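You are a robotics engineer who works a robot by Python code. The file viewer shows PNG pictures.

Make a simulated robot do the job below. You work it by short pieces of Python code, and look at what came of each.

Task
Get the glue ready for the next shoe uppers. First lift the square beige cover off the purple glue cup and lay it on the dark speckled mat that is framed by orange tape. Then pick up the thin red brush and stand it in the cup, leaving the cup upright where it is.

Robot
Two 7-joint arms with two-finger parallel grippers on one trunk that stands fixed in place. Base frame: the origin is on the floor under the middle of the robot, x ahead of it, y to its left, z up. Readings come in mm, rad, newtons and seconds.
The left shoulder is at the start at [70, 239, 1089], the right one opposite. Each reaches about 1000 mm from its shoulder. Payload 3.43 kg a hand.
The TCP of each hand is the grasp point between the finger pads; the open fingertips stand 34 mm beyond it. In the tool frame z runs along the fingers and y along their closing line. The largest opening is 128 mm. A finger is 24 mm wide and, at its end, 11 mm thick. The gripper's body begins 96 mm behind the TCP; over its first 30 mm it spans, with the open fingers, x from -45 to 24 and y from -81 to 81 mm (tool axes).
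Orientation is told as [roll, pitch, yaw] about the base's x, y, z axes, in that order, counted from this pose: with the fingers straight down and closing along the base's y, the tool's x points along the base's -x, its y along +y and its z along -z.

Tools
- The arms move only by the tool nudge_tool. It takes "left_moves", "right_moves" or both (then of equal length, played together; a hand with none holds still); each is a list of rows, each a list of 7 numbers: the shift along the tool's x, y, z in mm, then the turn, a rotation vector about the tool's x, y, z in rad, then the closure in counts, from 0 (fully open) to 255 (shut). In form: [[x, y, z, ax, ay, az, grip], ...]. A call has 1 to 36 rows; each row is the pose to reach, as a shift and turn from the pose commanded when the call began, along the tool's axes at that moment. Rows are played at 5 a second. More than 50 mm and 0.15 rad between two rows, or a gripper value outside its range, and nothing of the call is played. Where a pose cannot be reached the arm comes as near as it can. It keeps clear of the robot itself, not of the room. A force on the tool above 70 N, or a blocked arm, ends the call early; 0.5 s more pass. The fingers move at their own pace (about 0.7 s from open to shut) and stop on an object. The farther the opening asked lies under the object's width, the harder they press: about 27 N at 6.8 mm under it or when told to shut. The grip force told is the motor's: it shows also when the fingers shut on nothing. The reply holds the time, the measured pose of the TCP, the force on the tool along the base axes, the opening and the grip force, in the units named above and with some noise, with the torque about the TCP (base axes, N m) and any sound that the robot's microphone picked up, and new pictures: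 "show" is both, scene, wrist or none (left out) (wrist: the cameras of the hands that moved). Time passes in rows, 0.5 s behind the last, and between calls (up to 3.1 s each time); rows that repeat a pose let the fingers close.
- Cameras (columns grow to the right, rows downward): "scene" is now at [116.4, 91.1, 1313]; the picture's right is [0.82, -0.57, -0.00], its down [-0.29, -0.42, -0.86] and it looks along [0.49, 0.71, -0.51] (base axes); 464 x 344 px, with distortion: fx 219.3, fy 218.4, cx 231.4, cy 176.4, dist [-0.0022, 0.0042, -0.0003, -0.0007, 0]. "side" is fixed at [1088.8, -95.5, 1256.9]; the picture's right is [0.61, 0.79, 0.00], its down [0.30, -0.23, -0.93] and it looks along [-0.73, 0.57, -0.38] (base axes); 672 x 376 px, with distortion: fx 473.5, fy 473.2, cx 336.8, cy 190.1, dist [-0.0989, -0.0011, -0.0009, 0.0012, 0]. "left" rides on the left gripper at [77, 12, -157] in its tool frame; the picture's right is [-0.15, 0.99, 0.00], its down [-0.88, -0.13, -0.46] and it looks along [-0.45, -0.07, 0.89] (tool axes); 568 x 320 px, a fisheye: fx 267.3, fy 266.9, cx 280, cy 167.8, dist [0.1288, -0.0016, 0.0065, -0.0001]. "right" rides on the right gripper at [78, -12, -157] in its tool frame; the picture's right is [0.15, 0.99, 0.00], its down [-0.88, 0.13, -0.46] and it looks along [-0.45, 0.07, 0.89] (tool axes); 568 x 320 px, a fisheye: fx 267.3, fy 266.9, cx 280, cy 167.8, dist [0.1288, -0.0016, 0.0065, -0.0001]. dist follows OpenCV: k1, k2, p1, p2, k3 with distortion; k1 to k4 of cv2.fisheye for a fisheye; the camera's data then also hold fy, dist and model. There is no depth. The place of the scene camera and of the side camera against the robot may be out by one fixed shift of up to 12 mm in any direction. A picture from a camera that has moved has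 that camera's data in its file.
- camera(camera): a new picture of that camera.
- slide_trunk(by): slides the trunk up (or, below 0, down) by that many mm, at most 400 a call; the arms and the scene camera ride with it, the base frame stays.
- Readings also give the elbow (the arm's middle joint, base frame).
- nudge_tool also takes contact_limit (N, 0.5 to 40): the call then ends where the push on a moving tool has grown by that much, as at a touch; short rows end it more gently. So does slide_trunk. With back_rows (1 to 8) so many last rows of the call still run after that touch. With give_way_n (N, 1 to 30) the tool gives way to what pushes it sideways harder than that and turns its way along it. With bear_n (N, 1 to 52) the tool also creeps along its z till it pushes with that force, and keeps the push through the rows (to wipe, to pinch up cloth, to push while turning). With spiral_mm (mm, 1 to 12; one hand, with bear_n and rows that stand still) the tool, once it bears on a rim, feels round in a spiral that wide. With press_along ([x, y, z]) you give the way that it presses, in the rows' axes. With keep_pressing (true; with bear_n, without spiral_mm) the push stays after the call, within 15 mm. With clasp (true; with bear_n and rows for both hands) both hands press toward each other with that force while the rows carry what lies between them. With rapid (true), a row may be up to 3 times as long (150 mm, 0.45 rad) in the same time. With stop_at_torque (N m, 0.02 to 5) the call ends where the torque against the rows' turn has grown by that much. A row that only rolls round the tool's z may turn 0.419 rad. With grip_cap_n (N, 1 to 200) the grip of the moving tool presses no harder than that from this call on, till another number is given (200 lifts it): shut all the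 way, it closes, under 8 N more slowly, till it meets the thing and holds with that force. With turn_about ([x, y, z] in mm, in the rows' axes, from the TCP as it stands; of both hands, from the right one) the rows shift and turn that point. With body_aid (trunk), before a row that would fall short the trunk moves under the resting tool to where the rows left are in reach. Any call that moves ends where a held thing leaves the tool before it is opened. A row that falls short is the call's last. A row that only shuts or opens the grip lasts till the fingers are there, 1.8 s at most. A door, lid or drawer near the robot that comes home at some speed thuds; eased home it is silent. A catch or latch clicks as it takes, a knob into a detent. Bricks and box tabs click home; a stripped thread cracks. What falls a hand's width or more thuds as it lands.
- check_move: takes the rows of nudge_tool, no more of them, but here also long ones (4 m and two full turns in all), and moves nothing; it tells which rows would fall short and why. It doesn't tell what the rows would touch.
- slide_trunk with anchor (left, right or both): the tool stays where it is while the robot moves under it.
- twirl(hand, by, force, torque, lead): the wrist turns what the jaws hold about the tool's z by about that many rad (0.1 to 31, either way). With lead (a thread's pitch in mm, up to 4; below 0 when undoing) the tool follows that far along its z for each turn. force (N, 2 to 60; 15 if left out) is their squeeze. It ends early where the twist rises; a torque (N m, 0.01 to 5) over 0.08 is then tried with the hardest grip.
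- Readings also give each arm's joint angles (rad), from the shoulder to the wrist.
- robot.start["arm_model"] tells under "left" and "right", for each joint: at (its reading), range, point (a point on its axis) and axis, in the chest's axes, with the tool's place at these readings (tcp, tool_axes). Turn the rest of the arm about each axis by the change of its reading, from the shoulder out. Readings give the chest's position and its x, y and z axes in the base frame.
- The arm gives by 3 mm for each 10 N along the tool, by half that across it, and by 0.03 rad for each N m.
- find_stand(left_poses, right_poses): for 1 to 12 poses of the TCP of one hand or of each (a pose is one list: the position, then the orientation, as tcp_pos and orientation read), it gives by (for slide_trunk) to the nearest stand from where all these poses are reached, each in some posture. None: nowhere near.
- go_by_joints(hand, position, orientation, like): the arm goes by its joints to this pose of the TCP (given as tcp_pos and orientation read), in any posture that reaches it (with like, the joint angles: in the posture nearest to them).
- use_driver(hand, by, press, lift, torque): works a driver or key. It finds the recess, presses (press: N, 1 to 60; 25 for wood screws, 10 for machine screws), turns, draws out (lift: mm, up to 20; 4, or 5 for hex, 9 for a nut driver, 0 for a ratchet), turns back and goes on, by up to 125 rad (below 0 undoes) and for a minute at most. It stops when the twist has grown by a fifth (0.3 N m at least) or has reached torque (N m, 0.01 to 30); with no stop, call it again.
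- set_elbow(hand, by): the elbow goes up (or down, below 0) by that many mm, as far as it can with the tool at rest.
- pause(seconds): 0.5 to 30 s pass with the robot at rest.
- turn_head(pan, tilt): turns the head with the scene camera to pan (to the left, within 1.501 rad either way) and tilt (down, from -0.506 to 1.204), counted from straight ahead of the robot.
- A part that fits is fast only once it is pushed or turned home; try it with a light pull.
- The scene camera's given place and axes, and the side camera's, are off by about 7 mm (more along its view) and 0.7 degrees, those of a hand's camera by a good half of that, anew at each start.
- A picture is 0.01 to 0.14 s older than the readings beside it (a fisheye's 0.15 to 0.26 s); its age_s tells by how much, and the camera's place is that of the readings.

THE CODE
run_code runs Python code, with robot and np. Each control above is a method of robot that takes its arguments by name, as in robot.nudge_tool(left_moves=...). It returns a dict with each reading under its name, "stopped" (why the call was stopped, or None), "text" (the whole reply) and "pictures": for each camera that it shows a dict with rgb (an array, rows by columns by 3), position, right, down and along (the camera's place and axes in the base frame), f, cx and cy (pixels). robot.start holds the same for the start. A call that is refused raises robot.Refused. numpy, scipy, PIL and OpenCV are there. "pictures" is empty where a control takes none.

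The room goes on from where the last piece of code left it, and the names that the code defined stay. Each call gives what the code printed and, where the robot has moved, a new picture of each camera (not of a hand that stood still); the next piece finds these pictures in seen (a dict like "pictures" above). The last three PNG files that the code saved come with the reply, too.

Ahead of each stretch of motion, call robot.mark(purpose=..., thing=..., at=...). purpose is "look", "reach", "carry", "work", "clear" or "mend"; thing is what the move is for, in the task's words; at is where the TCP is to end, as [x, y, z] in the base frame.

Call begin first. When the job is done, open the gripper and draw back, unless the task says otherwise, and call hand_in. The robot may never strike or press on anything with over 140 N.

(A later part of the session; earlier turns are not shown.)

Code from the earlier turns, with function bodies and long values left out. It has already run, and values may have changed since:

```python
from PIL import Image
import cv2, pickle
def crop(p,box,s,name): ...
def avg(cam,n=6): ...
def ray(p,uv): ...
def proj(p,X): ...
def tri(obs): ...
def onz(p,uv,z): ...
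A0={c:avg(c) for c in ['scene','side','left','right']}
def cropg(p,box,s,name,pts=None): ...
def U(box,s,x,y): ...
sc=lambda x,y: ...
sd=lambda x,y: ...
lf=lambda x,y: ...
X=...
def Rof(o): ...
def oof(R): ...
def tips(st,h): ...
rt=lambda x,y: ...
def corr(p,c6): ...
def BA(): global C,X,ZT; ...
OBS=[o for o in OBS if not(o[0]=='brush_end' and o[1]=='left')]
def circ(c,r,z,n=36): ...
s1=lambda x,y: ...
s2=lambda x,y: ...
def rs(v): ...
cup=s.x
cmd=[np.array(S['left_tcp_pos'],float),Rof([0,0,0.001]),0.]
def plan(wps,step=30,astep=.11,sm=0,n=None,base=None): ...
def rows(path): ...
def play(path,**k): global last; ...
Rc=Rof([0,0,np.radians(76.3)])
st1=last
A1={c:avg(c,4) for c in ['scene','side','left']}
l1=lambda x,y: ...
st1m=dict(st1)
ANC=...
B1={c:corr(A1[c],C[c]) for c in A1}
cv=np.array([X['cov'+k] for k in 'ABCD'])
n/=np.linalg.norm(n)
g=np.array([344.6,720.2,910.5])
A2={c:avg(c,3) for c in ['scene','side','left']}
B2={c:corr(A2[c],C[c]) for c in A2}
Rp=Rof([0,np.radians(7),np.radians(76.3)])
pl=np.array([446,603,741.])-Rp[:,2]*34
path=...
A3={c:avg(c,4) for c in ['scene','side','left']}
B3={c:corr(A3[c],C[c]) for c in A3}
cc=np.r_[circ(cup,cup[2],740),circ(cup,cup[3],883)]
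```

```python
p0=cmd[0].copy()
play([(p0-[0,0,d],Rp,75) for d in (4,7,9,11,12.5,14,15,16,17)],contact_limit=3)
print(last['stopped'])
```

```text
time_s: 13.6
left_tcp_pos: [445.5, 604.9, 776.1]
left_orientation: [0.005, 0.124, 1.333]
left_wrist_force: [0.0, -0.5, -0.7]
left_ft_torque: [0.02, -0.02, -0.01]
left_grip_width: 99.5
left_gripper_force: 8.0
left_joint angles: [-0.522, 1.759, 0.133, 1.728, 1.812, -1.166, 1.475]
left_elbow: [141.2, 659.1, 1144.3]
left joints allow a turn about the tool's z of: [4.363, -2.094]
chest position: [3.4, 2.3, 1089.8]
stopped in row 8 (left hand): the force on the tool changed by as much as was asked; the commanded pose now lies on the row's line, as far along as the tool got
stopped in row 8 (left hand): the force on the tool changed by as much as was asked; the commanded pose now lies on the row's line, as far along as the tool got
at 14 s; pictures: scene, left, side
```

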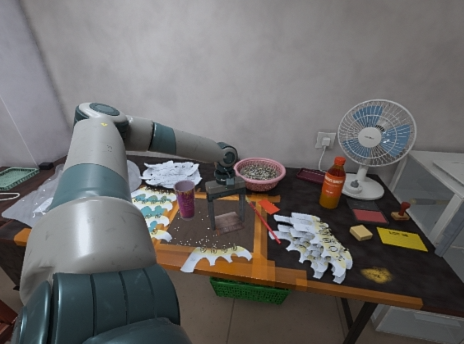

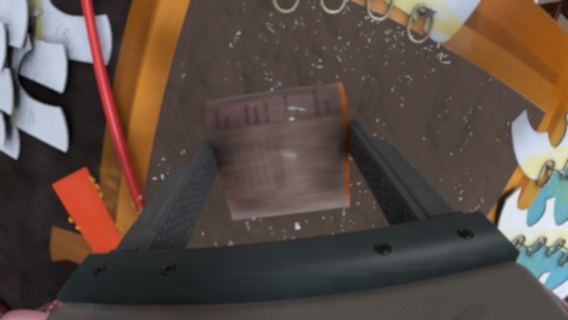

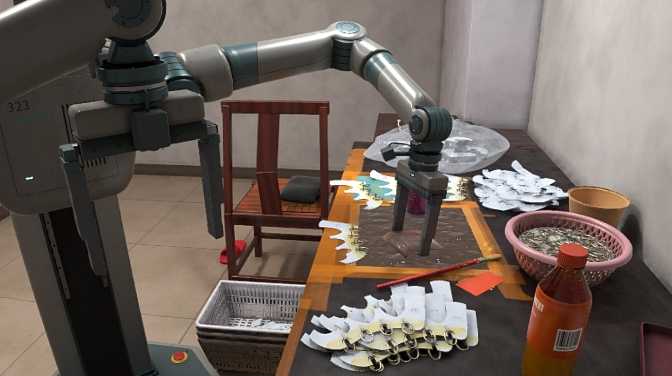

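```python
cmd[:]=[np.array([445.9,604.9,776.]),Rp,75]
A4={c:avg(c,4) for c in ['left']}; B4={c:corr(A4[c],C[c]) for c in A4}
def ortho(p,x0,x1,y0,y1,z,s=3):
    xs=np.arange(x0,x1,1/s); ys=np.arange(y1,y0,-1/s); G=np.stack(np.meshgrid(xs,ys),-1).reshape(-1,2)
    u=proj(p,np.c_[G,np.full(len(G),z)]).reshape(len(ys),len(xs),2).astype(np.float32)
    return cv2.remap(p['rgb'],u[...,0],u[...,1],cv2.INTER_CUBIC)
ims=[]
for nm,p in [('l0',corr(A0['left'],C['left'])),('l1',B1['left']),('l3',B3['left']),('l4',B4['left']),('side',corr(A0['side'],C['side']))]:
    im=ortho(p,500,630,400,730,746); 
    out=[]
    for y in (490,510,530,560):
        r=im[int((730-y)*3)].astype(float); m=(r[:,0]>1.7*r[:,1])&(r[:,2]>.8*r[:,1])&(r[:,0]>80); xs=500+np.nonzero(m)[0]/3; xs=xs[xs<595]
        out.append((y,round((xs.min()+xs.max())/2,1),round(xs.max()-xs.min(),1)) if len(xs) else None)
    print(nm,out)
    cv2.circle(im,(int((555.8-500)*3),int((730-514.9)*3)),3,(0,255,0),-1); ims.append(im)
Image.fromarray(np.hstack([ims[0],ims[3],ims[4]])).save('a.png')
d2=np.radians
def Rpy(p,y): return Rof([0,d2(p),d2(y)])
def tcp(pt,R): return np.array(pt,float)-R[:,2]*32
W=[(cmd[0]+[0,0,45],Rp,20)]
for pt,R in [([556,515,800],Rpy(-18,76)),([556,515,746],Rpy(-18,76)),([556,515,830],Rpy(-18,76)),([480,600,1060],Rpy(20,105)),([375,706,1115],Rpy(62,140)),([375,706,1030],Rpy(60,140)),([385,697,945],Rpy(52,140)),([335,740,1000],Rpy(52,140))]:
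    W.append((tcp(pt,R),R,20))
print(robot.check_move(left_moves=rows(W))['text'])
```

```text
l0 [(490, np.float64(550.3), np.float64(10.7)), (510, np.float64(555.8), np.float64(10.3)), (530, np.float64(561.2), np.float64(11.7)), (560, np.float64(568.0), np.float64(8.0))]
l1 [(490, np.float64(551.0), np.float64(12.7)), (510, np.float64(556.3), np.float64(12.7)), (530, np.float64(561.8), np.float64(13.0)), (560, np.float64(568.2), np.float64(9.0))]
l3 [(490, np.float64(547.7), np.float64(10.7)), (510, np.float64(552.5), np.float64(11.7)), (530, np.float64(558.0), np.float64(11.3)), (560, np.float64(565.2), np.float64(9.7))]
l4 [(490, np.float64(550.5), np.float64(11.0)), (510, np.float64(555.2), np.float64(11.7)), (530, np.float64(560.5), np.float64(11.7)), (560, np.float64(567.5), np.float64(9.7))]
side [(490, np.float64(547.7), np.float64(8.0)), (510, np.float64(553.2), np.float64(8.3)), (530, np.float64(559.7), np.float64(7.3)), (560, np.float64(566.2), np.float64(8.3))]
every row is in reach
at 14 s; pictures: scene, side, a.png
```

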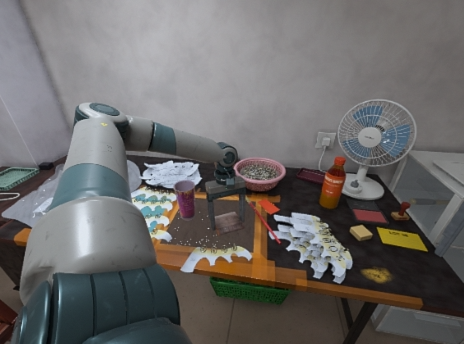

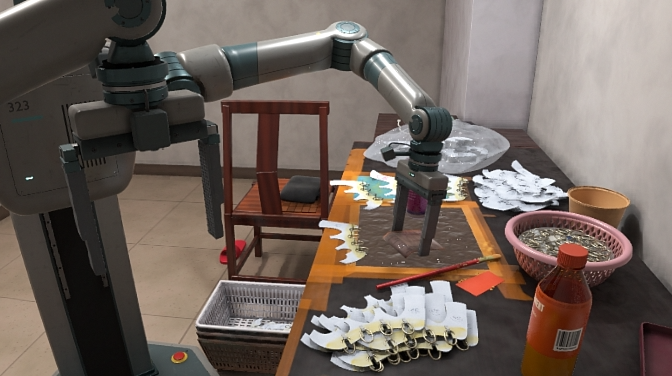

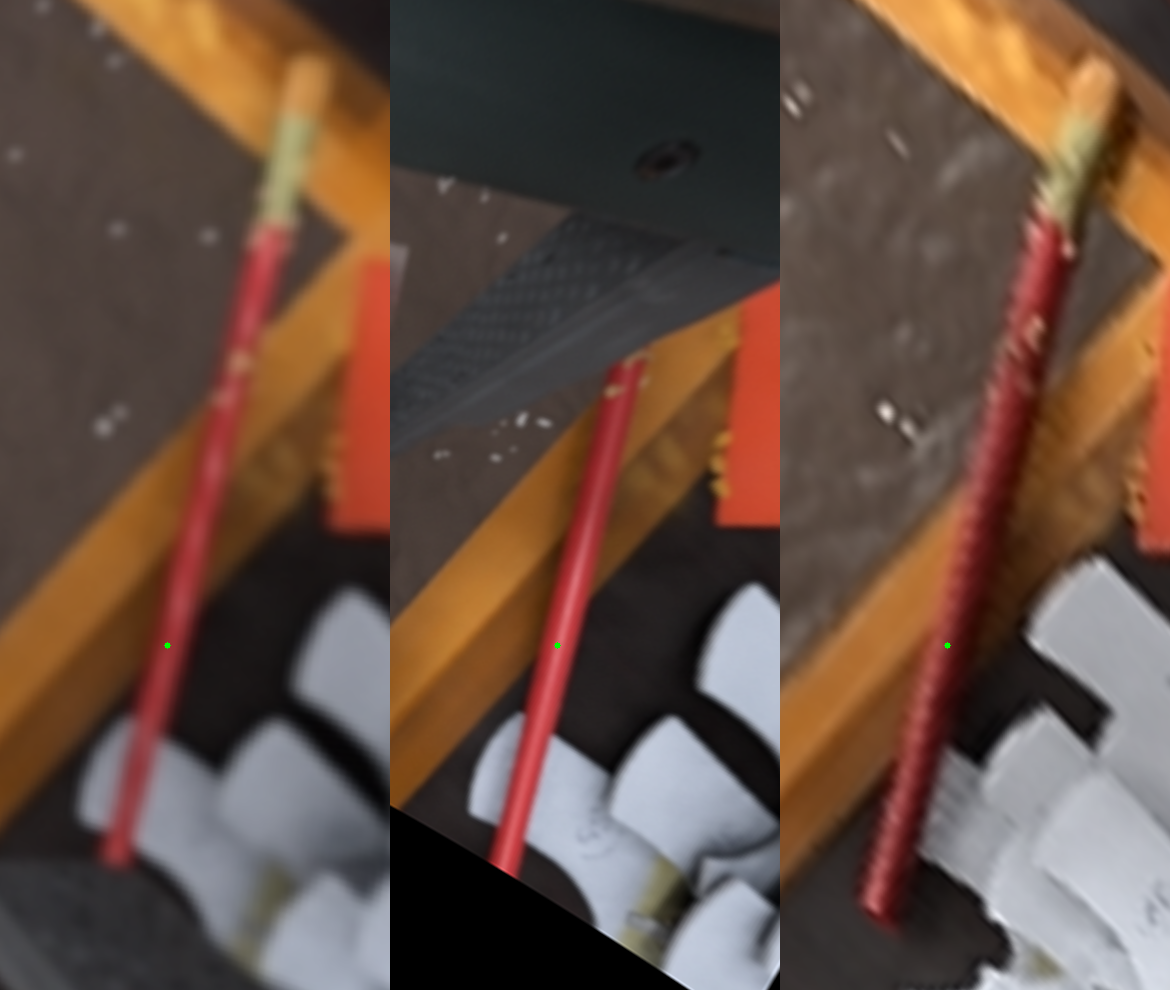

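```python
for yw in (135,145,155):
    W=[(cmd[0]+[0,0,45],Rp,20)]
    for pt,R in [([556,515,800],Rpy(0,76)),([556,515,746],Rpy(0,76)),([556,515,830],Rpy(0,76)),([490,590,1050],Rpy(30,108)),([370,712,1118],Rpy(82,yw)),([370,712,1030],Rpy(80,yw)),([385,700,945],Rpy(70,yw)),([335,740,980],Rpy(70,yw))]:
        W.append((tcp(pt,R),R,20))
    print(yw,robot.check_move(left_moves=rows(W))['text'])
```

```text
135 every row is in reach
145 every row is in reach
155 every row is in reach
at 14 s; pictures: scene, side
```

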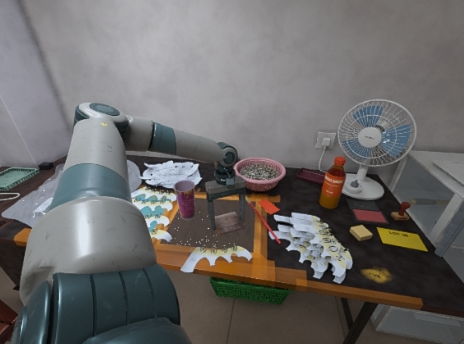

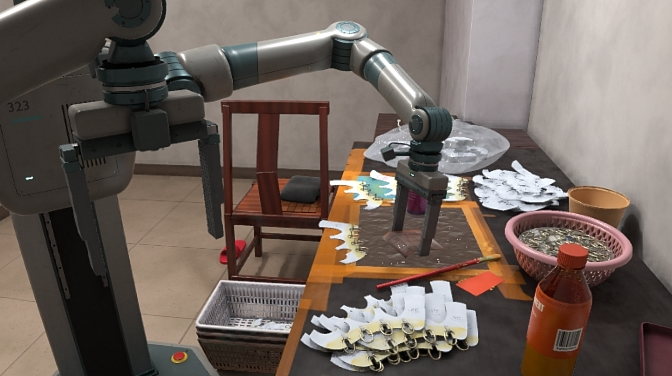

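```python
Rb=Rpy(0,75.8); p0=cmd[0].copy()
robot.mark(purpose='clear',thing='square beige cover',at=(p0+[0,0,30]).round(1).tolist())
play([(p0,Rp,25),(p0+[0,0,3],Rp,25),(p0+[0,0,14],Rp,25),(p0+[0,0,30],Rp,25)],grip_cap_n=200)
robot.mark(purpose='reach',thing='thin red brush',at=[555.5,515,775])
play(plan([(p0+[15,-12,50],Rpy(6,76),30),([545,524,825],Rb,175),([555.5,515,797],Rb,185)],step=28,sm=1))
st5=last
A5={c:avg(c,4) for c in ['side','left']}; B5={c:corr(A5[c],C[c]) for c in A5}
bl=np.linspace(X['brush_end'],X['ferrule'],12)
cropg(B5['left'],(180,0,400,240),4,'a.png',proj(B5['left'],np.r_[bl,tips(st5,'left')]))
cropg(B5['side'],(360,210,510,305),8,'b.png',proj(B5['side'],np.r_[bl,tips(st5,'left')]))
```

```text
time_s: 15.2
left_tcp_pos: [447.2, 606.2, 805.3]
left_orientation: [0.005, 0.124, 1.332]
left_wrist_force: [0.3, 0.5, -0.1]
left_ft_torque: [0.0, -0.01, 0.01]
left_grip_width: 115.9
left_gripper_force: 0.0
left_joint angles: [-0.41, 1.745, 0.106, 1.737, 1.813, -1.251, 1.484]
left_elbow: [132.2, 660.1, 1145.5]
left joints allow a turn about the tool's z of: [4.363, -2.094]
chest position: [3.3, 2.3, 1089.9]
time_s: 17.3
left_tcp_pos: [554.0, 517.6, 795.8]
left_orientation: [0.003, 0.003, 1.329]
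left_wrist_force: [-0.2, 0.7, -0.1]
left_ft_torque: [-0.01, -0.01, 0.01]
left_grip_width: 36.5
left_gripper_force: 0.1
left_joint angles: [-0.88, 2.152, 0.356, 1.705, 1.916, -0.953, 1.707]
left_elbow: [279.1, 594.1, 1221.9]
left joints allow a turn about the tool's z of: [4.712, -1.745]
chest position: [4.0, 1.7, 1089.1]
at 17 s; pictures: scene, left, side, a.png, b.png
```

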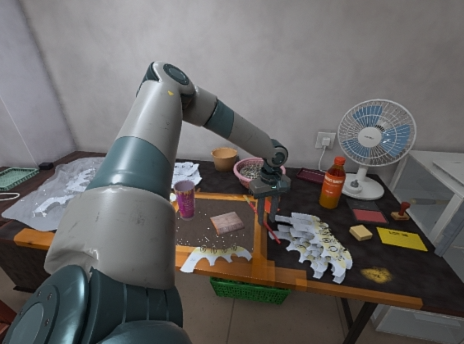

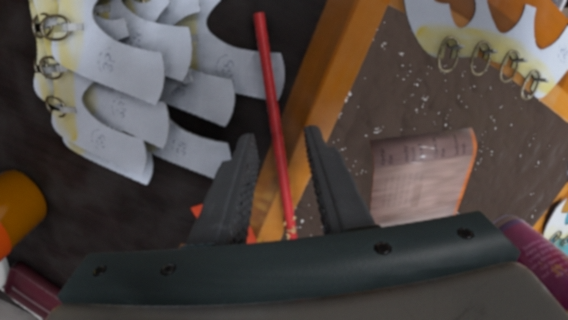

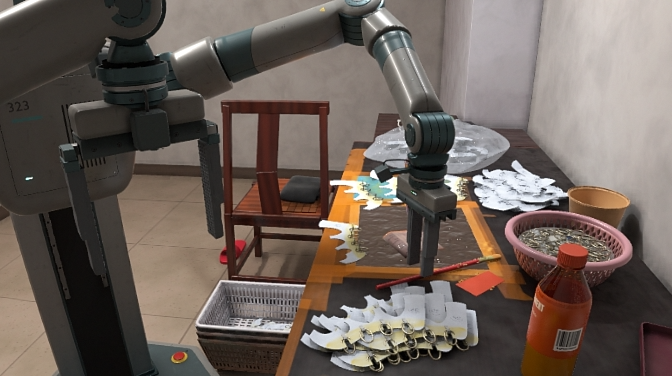

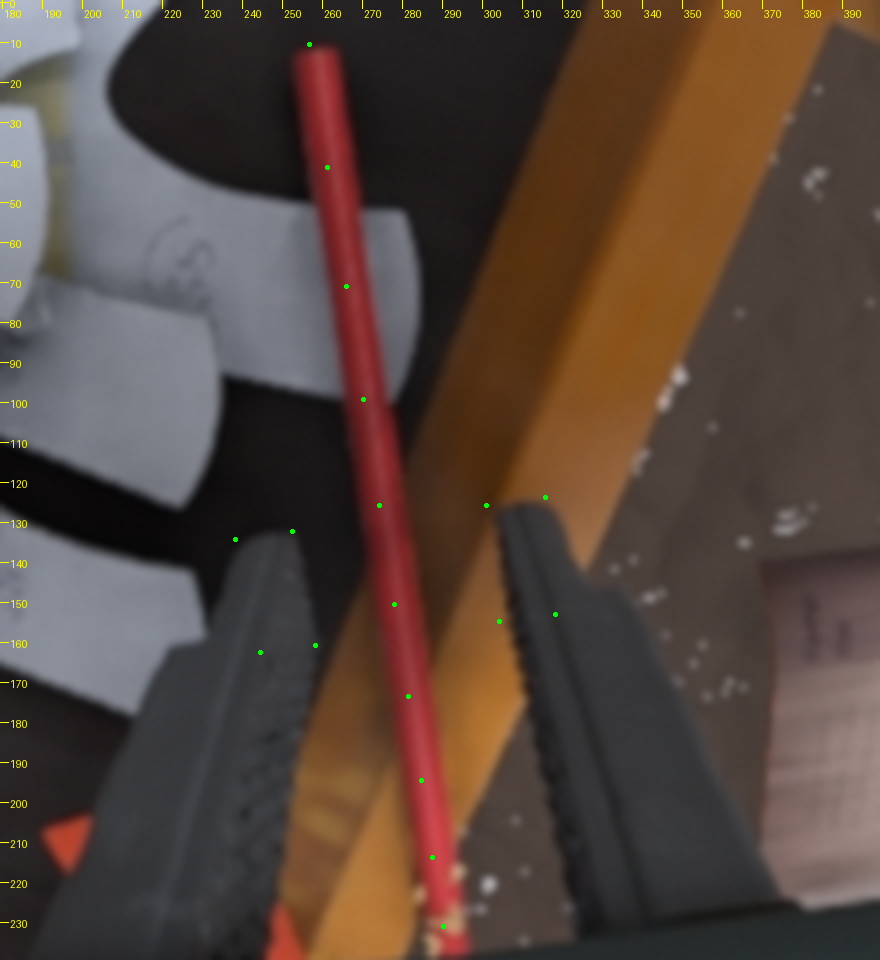

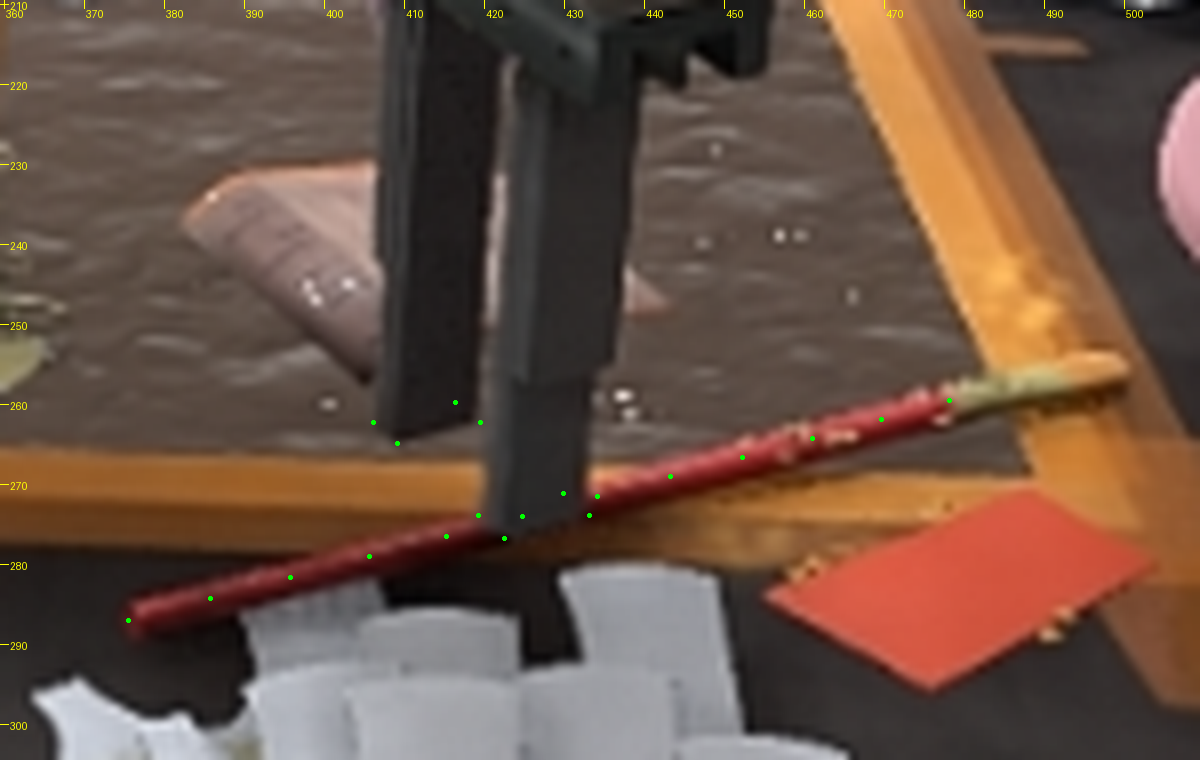

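```python
gb=cmd[0]+[1.3,-.5,-20.5]
robot.mark(purpose='reach',thing='thin red brush',at=[555.5,517,775])
play(plan([(gb,Rb,190)],step=10)+[(gb,Rb,220),(gb,Rb,255),(gb,Rb,255)])
st6=last
A6={c:avg(c,4) for c in ['side','left']}; B6={c:corr(A6[c],C[c]) for c in A6}
cropg(B6['left'],(180,0,400,240),4,'a.png')
cropg(B6['side'],(360,210,510,305),8,'b.png',proj(B6['side'],bl))
```

```text
time_s: 19.8
left_tcp_pos: [556.4, 516.1, 775.6]
left_orientation: [0.004, 0.004, 1.323]
left_wrist_force: [0.7, -0.8, 0.4]
left_mean force: [0.13, -0.26, 0.51]
left_ft_torque: [0.03, 0.0, -0.05]
left_grip_width: 7.6
left_gripper_force: 26.9
left_joint angles: [-0.934, 2.164, 0.363, 1.689, 1.909, -0.911, 1.703]
left_elbow: [290.0, 589.6, 1210.9]
left joints allow a turn about the tool's z of: [4.712, -1.745]
chest position: [3.9, 1.6, 1089.1]
at 20 s; pictures: scene, left, side, a.png, b.png
```

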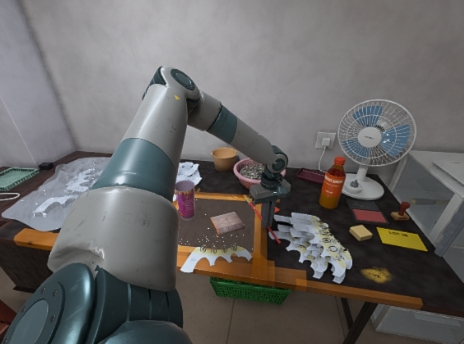

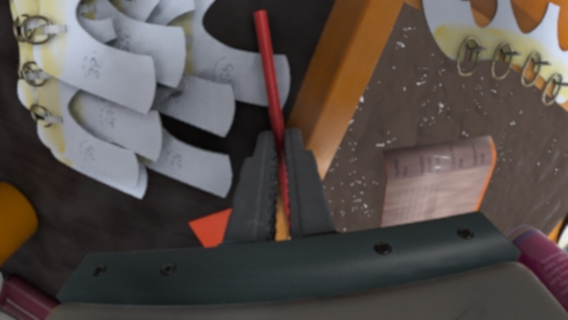

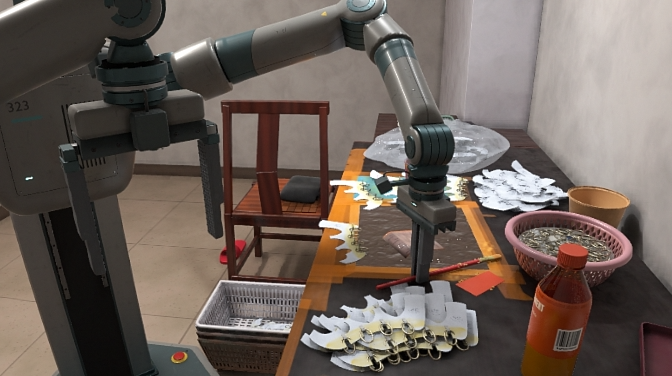

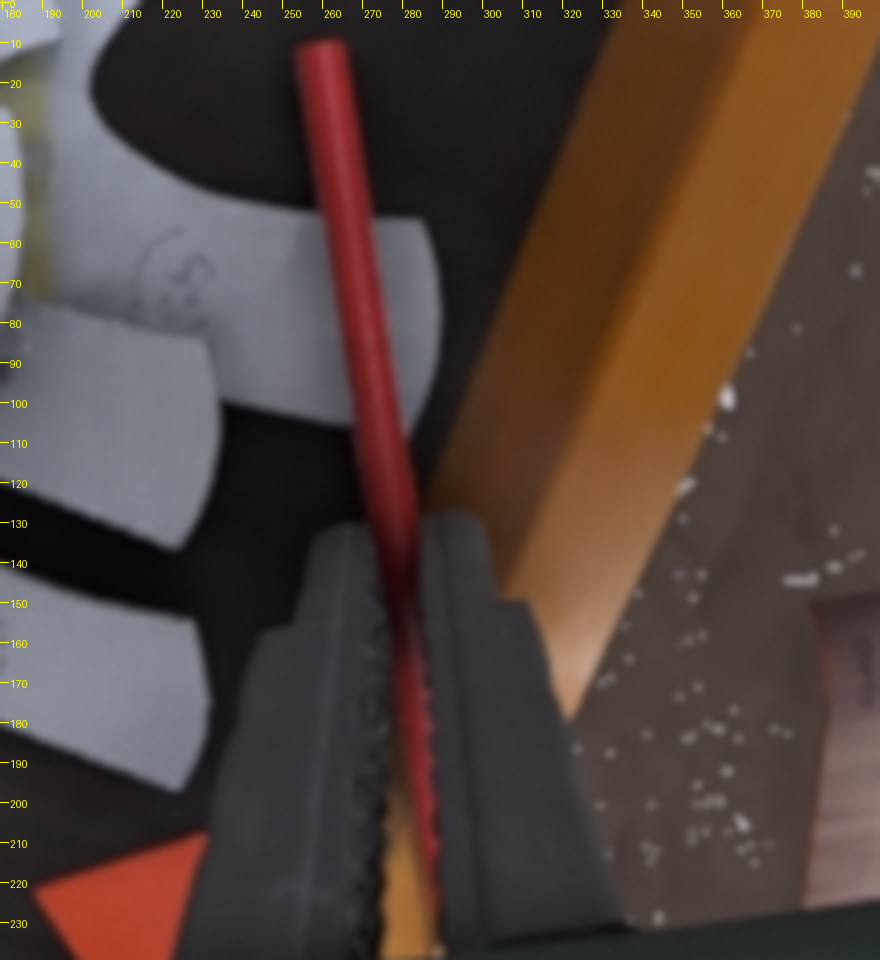

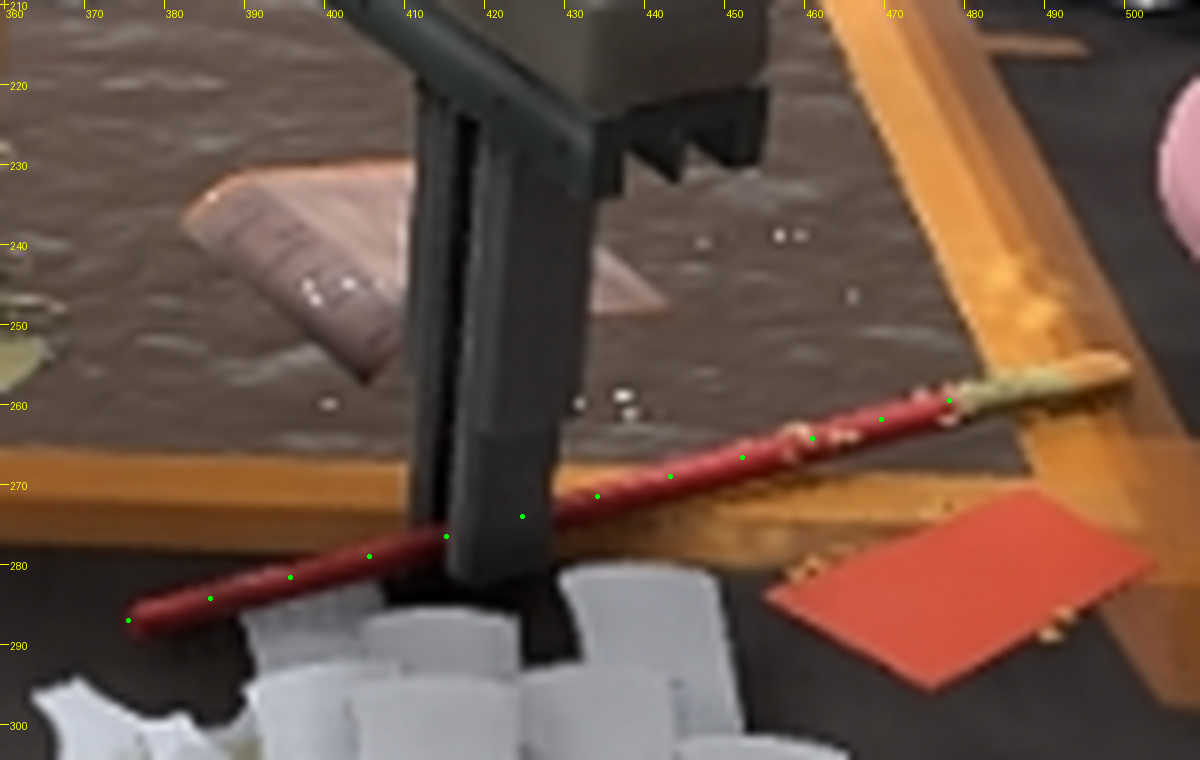

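```python
tipT=np.array([-203,0,30.])
def bytip(pt,R): return np.array(pt,float)-R@tipT
Ru=Rpy(81,142)
wps=[(cmd[0]+[0,0,70],Rb,255),(bytip([560,730,900],Rpy(25,95)),Rpy(25,95),255),(bytip([440,745,945],Rpy(58,122)),Rpy(58,122),255),(bytip([349,728,918],Ru),Ru,255)]
path=plan(wps,step=32,astep=.1,sm=2)
for p,R,_ in path: print(p.round(),(p+R@tipT).round(),(p-R[:,2]*236).round())
ck=robot.check_move(left_moves=rows(path))['text']; print(ck)
if 'every row is in reach' in ck:
    robot.mark(purpose='carry',thing='thin red brush',at=bytip([333,741,750],Rpy(72,142)).round(1).tolist())
    play(path); st7=last
    A7={c:avg(c,5) for c in ['scene','side','left']}; B7={c:corr(A7[c],C[c]) for c in A7}
    def brushpts(st): 
        p=np.array(st['left_tcp_pos']);R=Rof(st['left_orientation']); return np.array([p+R@np.array([x,0,30]) for x in np.linspace(-203,96,8)])
    cropg(B7['side'],(370,10,480,230),5,'a.png',proj(B7['side'],np.r_[cc,brushpts(st7)]))
    cropg(B7['scene'],(140,70,230,230),7,'b.png',proj(B7['scene'],np.r_[cc,brushpts(st7)]))
```

```text
[557. 514. 791.] [607. 711. 761.] [ 557.  514. 1027.]
[557. 515. 812.] [607. 712. 782.] [ 557.  515. 1048.]
[558. 517. 839.] [608. 714. 809.] [ 558.  517. 1075.]
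[560. 522. 868.] [601. 718. 827.] [ 560.  535. 1104.]
[562. 528. 898.] [592. 723. 841.] [ 563.  560. 1132.]
[566. 536. 927.] [583. 728. 855.] [ 566.  586. 1158.]
[569. 544. 957.] [575. 730. 870.] [ 567.  612. 1183.]
[571. 553. 985.] [566. 731. 884.] [ 566.  637. 1205.]
[ 569.  563. 1010.] [553. 733. 896.] [ 559.  664. 1223.]
[ 561.  576. 1029.] [538. 736. 903.] [ 540.  691. 1234.]
[ 550.  591. 1046.] [521. 740. 908.] [ 516.  719. 1242.]
[ 538.  606. 1062.] [504. 743. 912.] [ 492.  746. 1247.]
[ 526.  622. 1077.] [488. 745. 918.] [ 467.  771. 1251.]
[ 514.  637. 1093.] [473. 746. 924.] [ 442.  794. 1254.]
[ 502.  652. 1108.] [459. 746. 931.] [ 416.  815. 1256.]
[ 487.  666. 1121.] [444. 744. 936.] [ 388.  834. 1254.]
[ 469.  678. 1128.] [428. 742. 937.] [ 356.  848. 1246.]
[ 447.  689. 1130.] [412. 739. 934.] [ 318.  857. 1233.]
[ 424.  699. 1129.] [395. 736. 929.] [ 278.  863. 1216.]
[ 400.  708. 1127.] [380. 733. 924.] [ 241.  867. 1197.]
[ 379.  716. 1125.] [367. 729. 921.] [ 206.  868. 1179.]
[ 362.  722. 1124.] [357. 727. 919.] [ 182.  869. 1167.]
[ 351.  727. 1123.] [349. 728. 918.] [ 167.  870. 1160.]
every row is in reach
time_s: 25.1
left_tcp_pos: [351.5, 726.7, 1122.5]
left_orientation: [0.022, 1.41, 2.501]
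left_wrist_force: [0.0, -0.5, 0.1]
left_ft_torque: [0.02, 0.0, -0.01]
left_grip_width: 7.6
left_gripper_force: 27.4
left_joint angles: [-0.106, 1.129, 1.326, 1.358, 2.086, -1.803, 2.388]
left_elbow: [61.6, 638.5, 934.4]
left joints allow a turn about the tool's z of: [5.411, -0.698]
chest position: [4.1, 3.6, 1089.2]
at 25 s; pictures: scene, left, side, a.png, b.png
```

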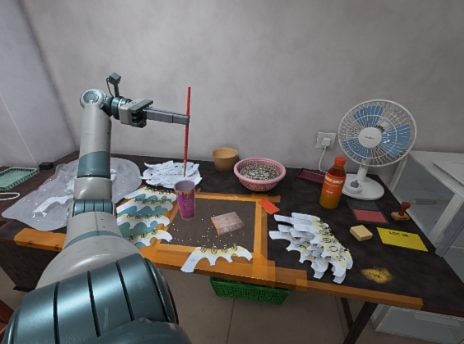

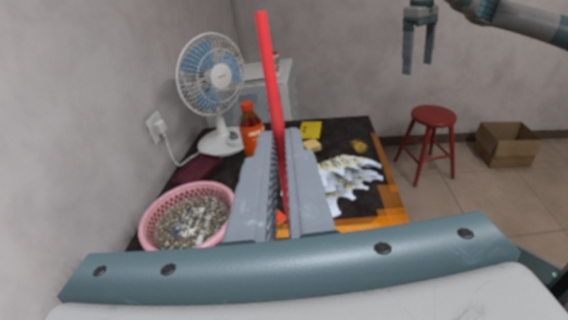

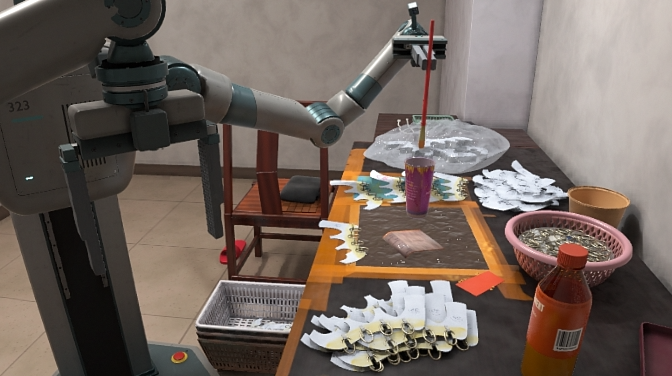

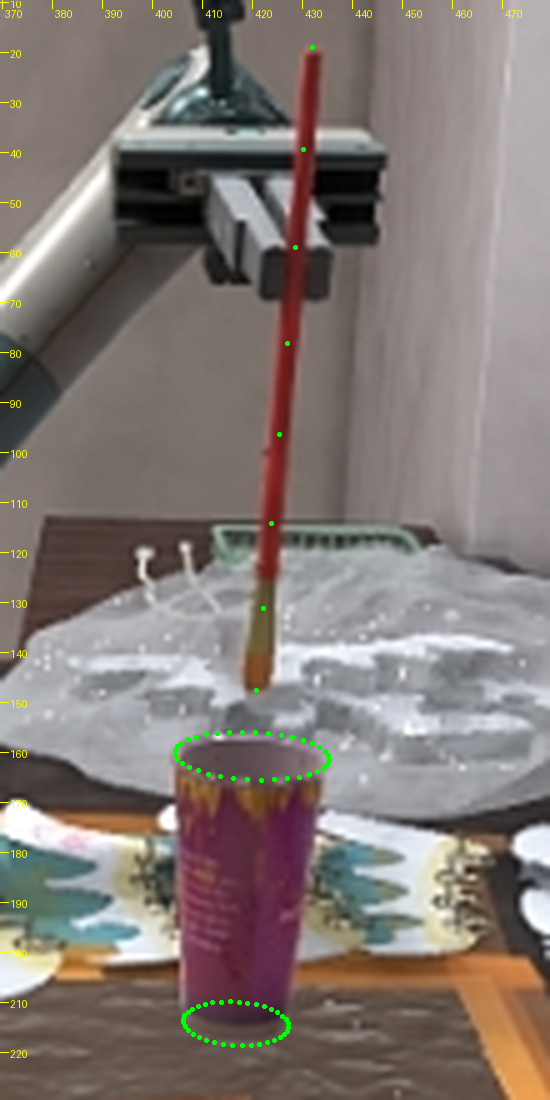

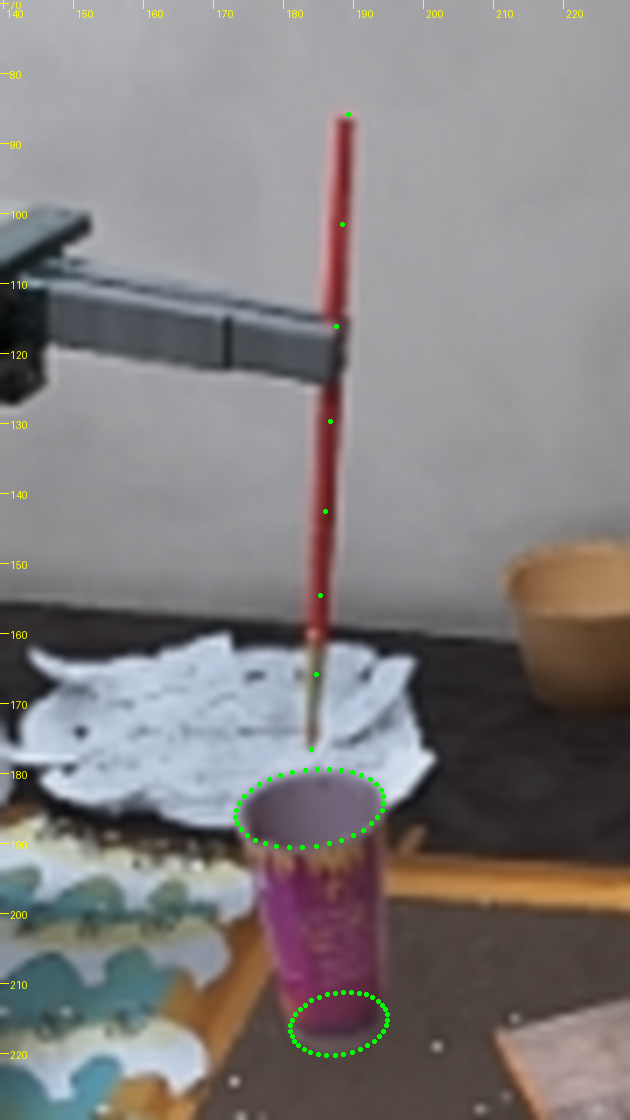

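```python
cropg(B7['side'],(190,70,400,300),5,'a.png',proj(B7['side'],[st7['left_elbow']]))
cropg(B7['side'],(395,135,445,225),12,'b.png')
cropg(B7['scene'],(165,165,205,225),18,'c.png')
for uv in [(232,281),(257,254),(325,283)]: print(uv,onz(B7['side'],uv,0).round())
for uv in [(222,102),(328,102)]: print(uv,[onz(B7['side'],uv,z).round() for z in(850,900,950,1000)])
for uv in [(225,217),(325,222),(258,178)]: print(uv,[onz(B7['side'],uv,z).round() for z in(400,450,500)])
for uv in [(535,3),(520,50),(567,85)]: print(uv,[onz(B1['left'],uv,z).round() for z in(400,450,500)])
```

```text
(232, 281) [-760.  681.    0.]
(257, 254) [-918.  906.    0.]
(325, 283) [-470. 1025.    0.]
(222, 102) [array([-806.,  743.,  850.]), array([-567.,  637.,  900.]), array([-328.,  532.,  950.]), array([ -89.,  427., 1000.])]
(328, 102) [array([-502., 1084.,  850.]), array([-301.,  935.,  900.]), array([-100.,  787.,  950.]), array([ 100.,  639., 1000.])]
(225, 217) [array([-638.,  632.,  400.]), array([-536.,  589.,  450.]), array([-434.,  547.,  500.])]
(325, 222) [array([-335.,  935.,  400.]), array([-251.,  875.,  450.]), array([-167.,  814.,  500.])]
(258, 178) [array([-970.,  974.,  400.]), array([-848.,  911.,  450.]), array([-727.,  848.,  500.])]
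(535, 3) [array([-417.,  772.,  400.]), array([-365.,  764.,  450.]), array([-313.,  755.,  500.])]
(520, 50) [array([-343.,  893.,  400.]), array([-296.,  876.,  450.]), array([-249.,  859.,  500.])]
(567, 85) [array([-544., 1059.,  400.]), array([-483., 1030.,  450.]), array([-422., 1001.,  500.])]
at 25 s; pictures: a.png, b.png, c.png
```

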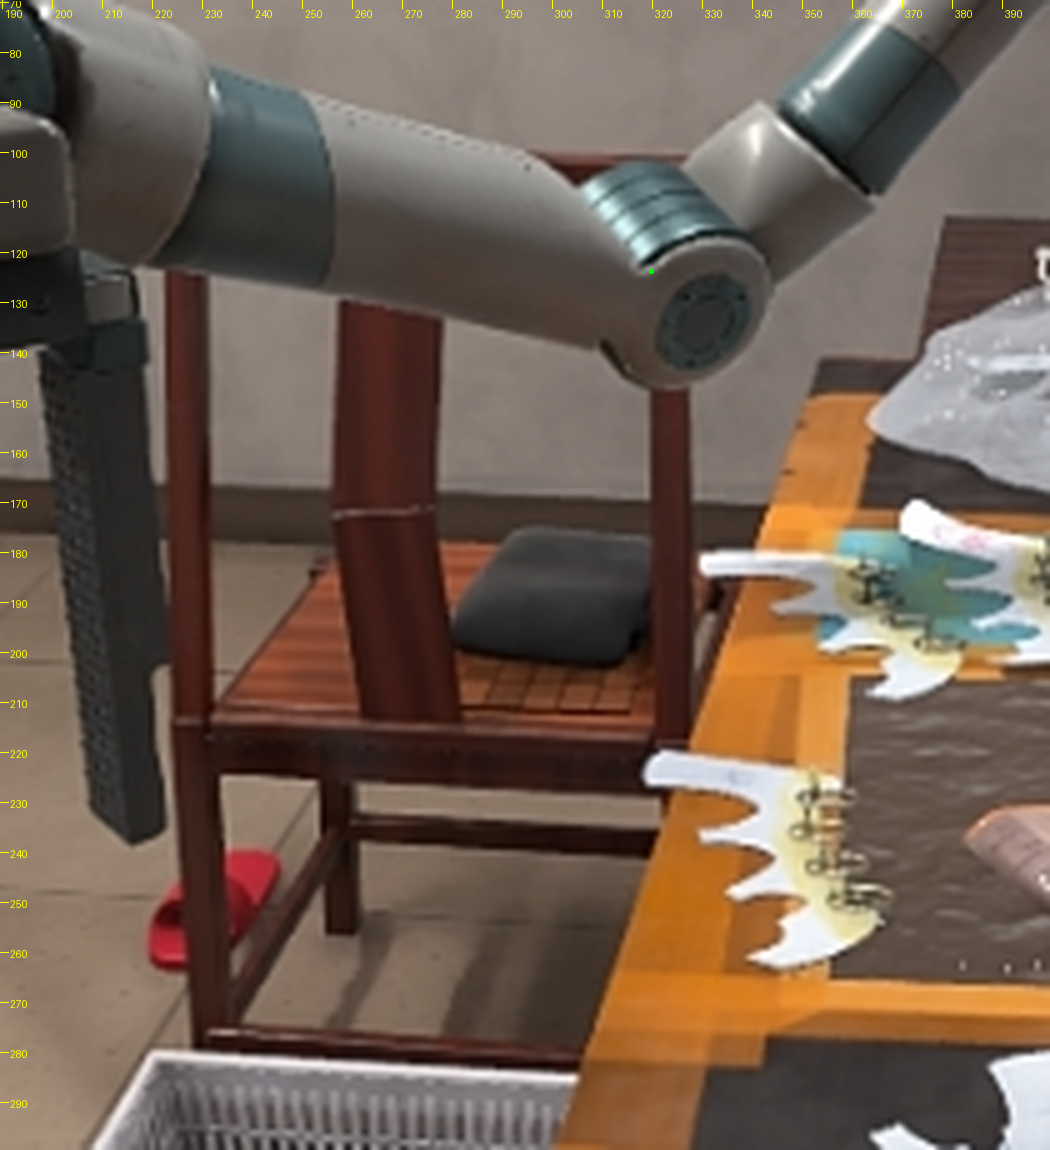

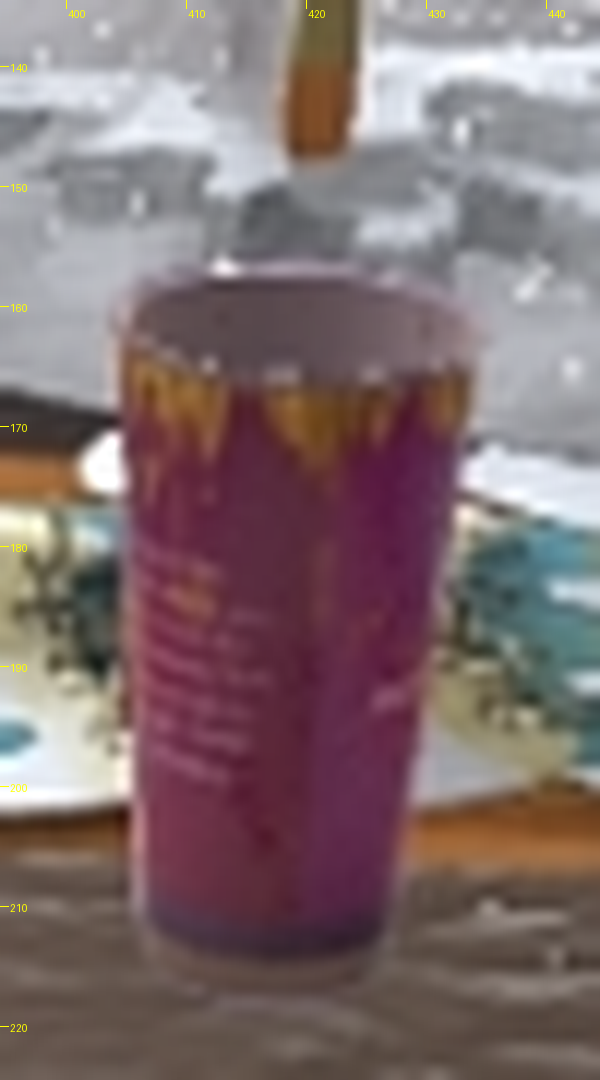

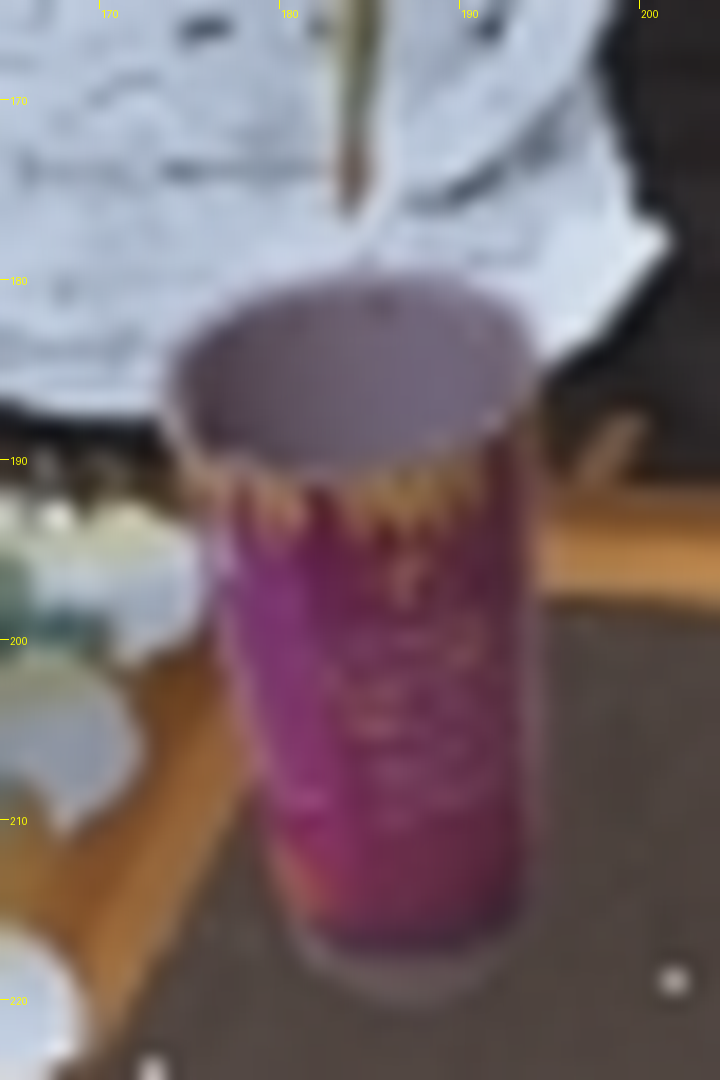

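```python
rim,r1=tri([(B7['side'],(419.4,161.6)),(B7['scene'],(184.05,185.3))]); tp,r2=tri([(B7['side'],(420.9,147.8)),(B7['scene'],(183.9,176.4))])
tcmd=cmd[0]+cmd[1]@tipT
print(rim,r1,tp,r2,tcmd)
cen=(rim+(tcmd-tp))[:2]; print(cen)
ld=-np.array([np.cos(d2(142)),np.sin(d2(142))])
def inpose(off,z,p): R=Rpy(p,142); return (bytip(np.r_[cen+off*ld,z],R),R,255)
ck=robot.check_move(left_moves=rows([inpose(-2,835,78),inpose(-13,745,74.5)]))['text']; print(ck)
if 'every row is in reach' in ck and np.linalg.norm(cen-cup[:2])<5:
    play(plan([inpose(-2,835,78)],step=20)); st8=last
    A8={c:avg(c,3) for c in ['scene','side']}; B8={c:corr(A8[c],C[c]) for c in A8}
    cropg(B8['side'],(370,30,480,230),5,'a.png',proj(B8['side'],np.r_[brushpts(st8)]))
    cropg(B8['scene'],(140,90,230,230),7,'b.png',proj(B8['scene'],np.r_[brushpts(st8)]))
```

```text
[345.45080711 730.01503144 880.99751071] [0.3, 0.3] [348.79377022 728.95385561 917.04020657] [0.5, 0.5] [349. 728. 918.]
[345.65703689 729.06117583]
every row is in reach
time_s: 27.2
left_tcp_pos: [354.5, 723.9, 1039.6]
left_orientation: [0.021, 1.366, 2.499]
left_wrist_force: [0.4, 0.0, 0.3]
left_ft_torque: [0.01, -0.01, -0.01]
left_grip_width: 7.6
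left_gripper_force: 27.3
left_joint angles: [-0.213, 1.019, 1.299, 1.396, 2.066, -1.775, 2.251]
left_elbow: [37.0, 619.9, 894.4]
left joints allow a turn about the tool's z of: [5.236, -0.873]
chest position: [3.9, 3.6, 1089.6]
at 27 s; pictures: scene, left, side, a.png, b.png
```

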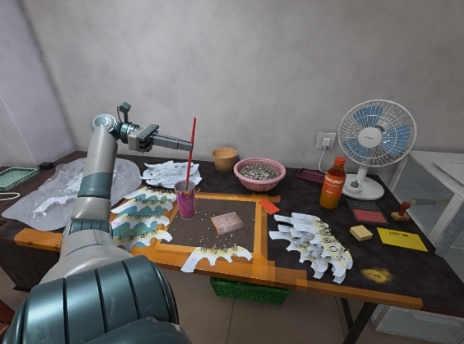

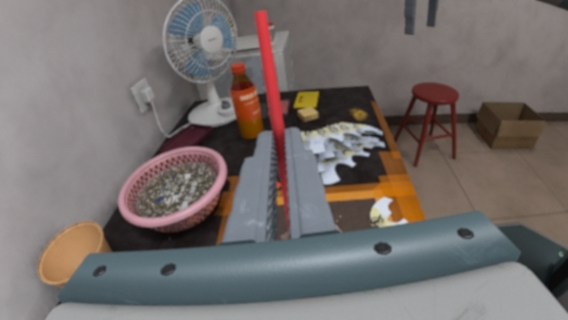

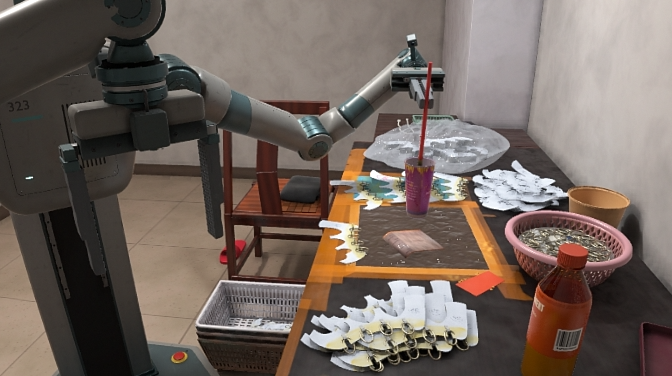

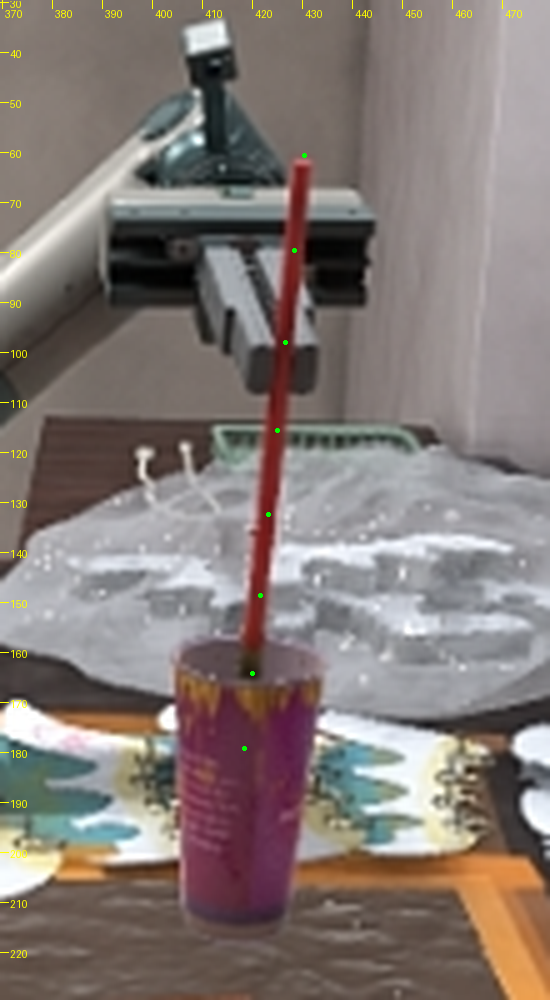

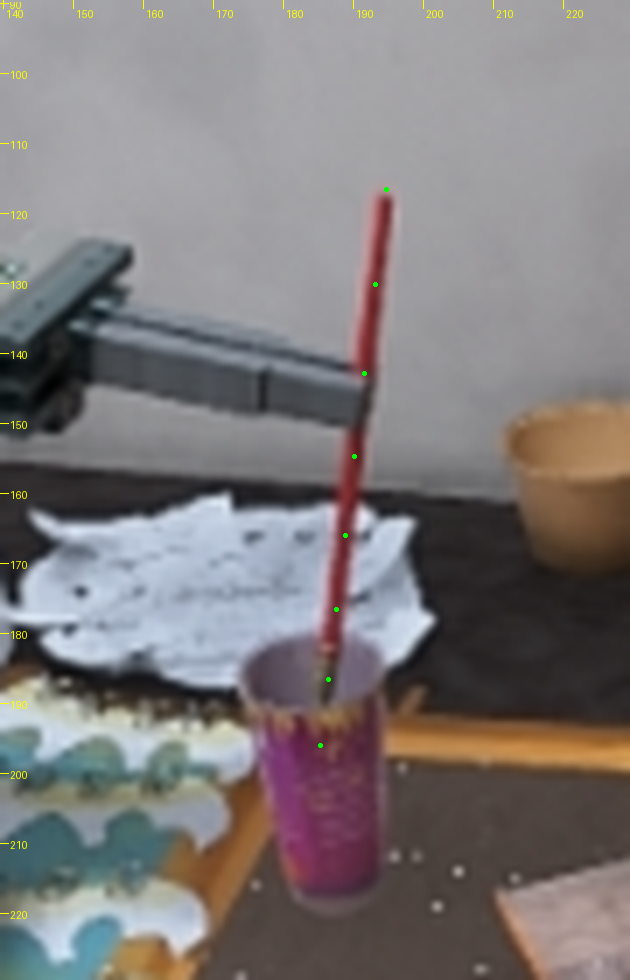

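```python
zs=list(np.arange(830,764,-5.))+list(np.arange(762,741,-2.))
path=[inpose(np.interp(z,[755,835],[-14,-2]),z,np.interp(z,[755,835],[74.5,78])) for z in zs]
play(path,contact_limit=2.5); st9=last
print(brushpts(st9)[0])
A9={c:avg(c,3) for c in ['scene','side']}; B9={c:corr(A9[c],C[c]) for c in A9}
cropg(B9['side'],(370,60,480,230),6,'a.png',proj(B9['side'],np.r_[cc,brushpts(st9)]))
cropg(B9['scene'],(140,120,230,230),9,'b.png',proj(B9['scene'],np.r_[cc,brushpts(st9)]))
```

```text
time_s: 32.8
left_tcp_pos: [354.5, 722.6, 948.6]
left_orientation: [0.01, 1.3, 2.485]
left_wrist_force: [0.5, -0.6, 1.8]
left_ft_torque: [0.04, 0.02, -0.02]
left_grip_width: 7.6
left_gripper_force: 27.0
left_joint angles: [-0.305, 0.935, 1.229, 1.381, 2.032, -1.738, 2.073]
left_elbow: [8.3, 598.7, 866.4]
left joints allow a turn about the tool's z of: [5.061, -1.222]
chest position: [3.8, 3.4, 1089.7]
stopped in row 25 (left hand): the force on the tool changed by as much as was asked; the commanded pose now lies on the row's line, as far along as the tool got
[334.20053367 737.86523309 744.97312475]
at 33 s; pictures: scene, left, side, a.png, b.png
```

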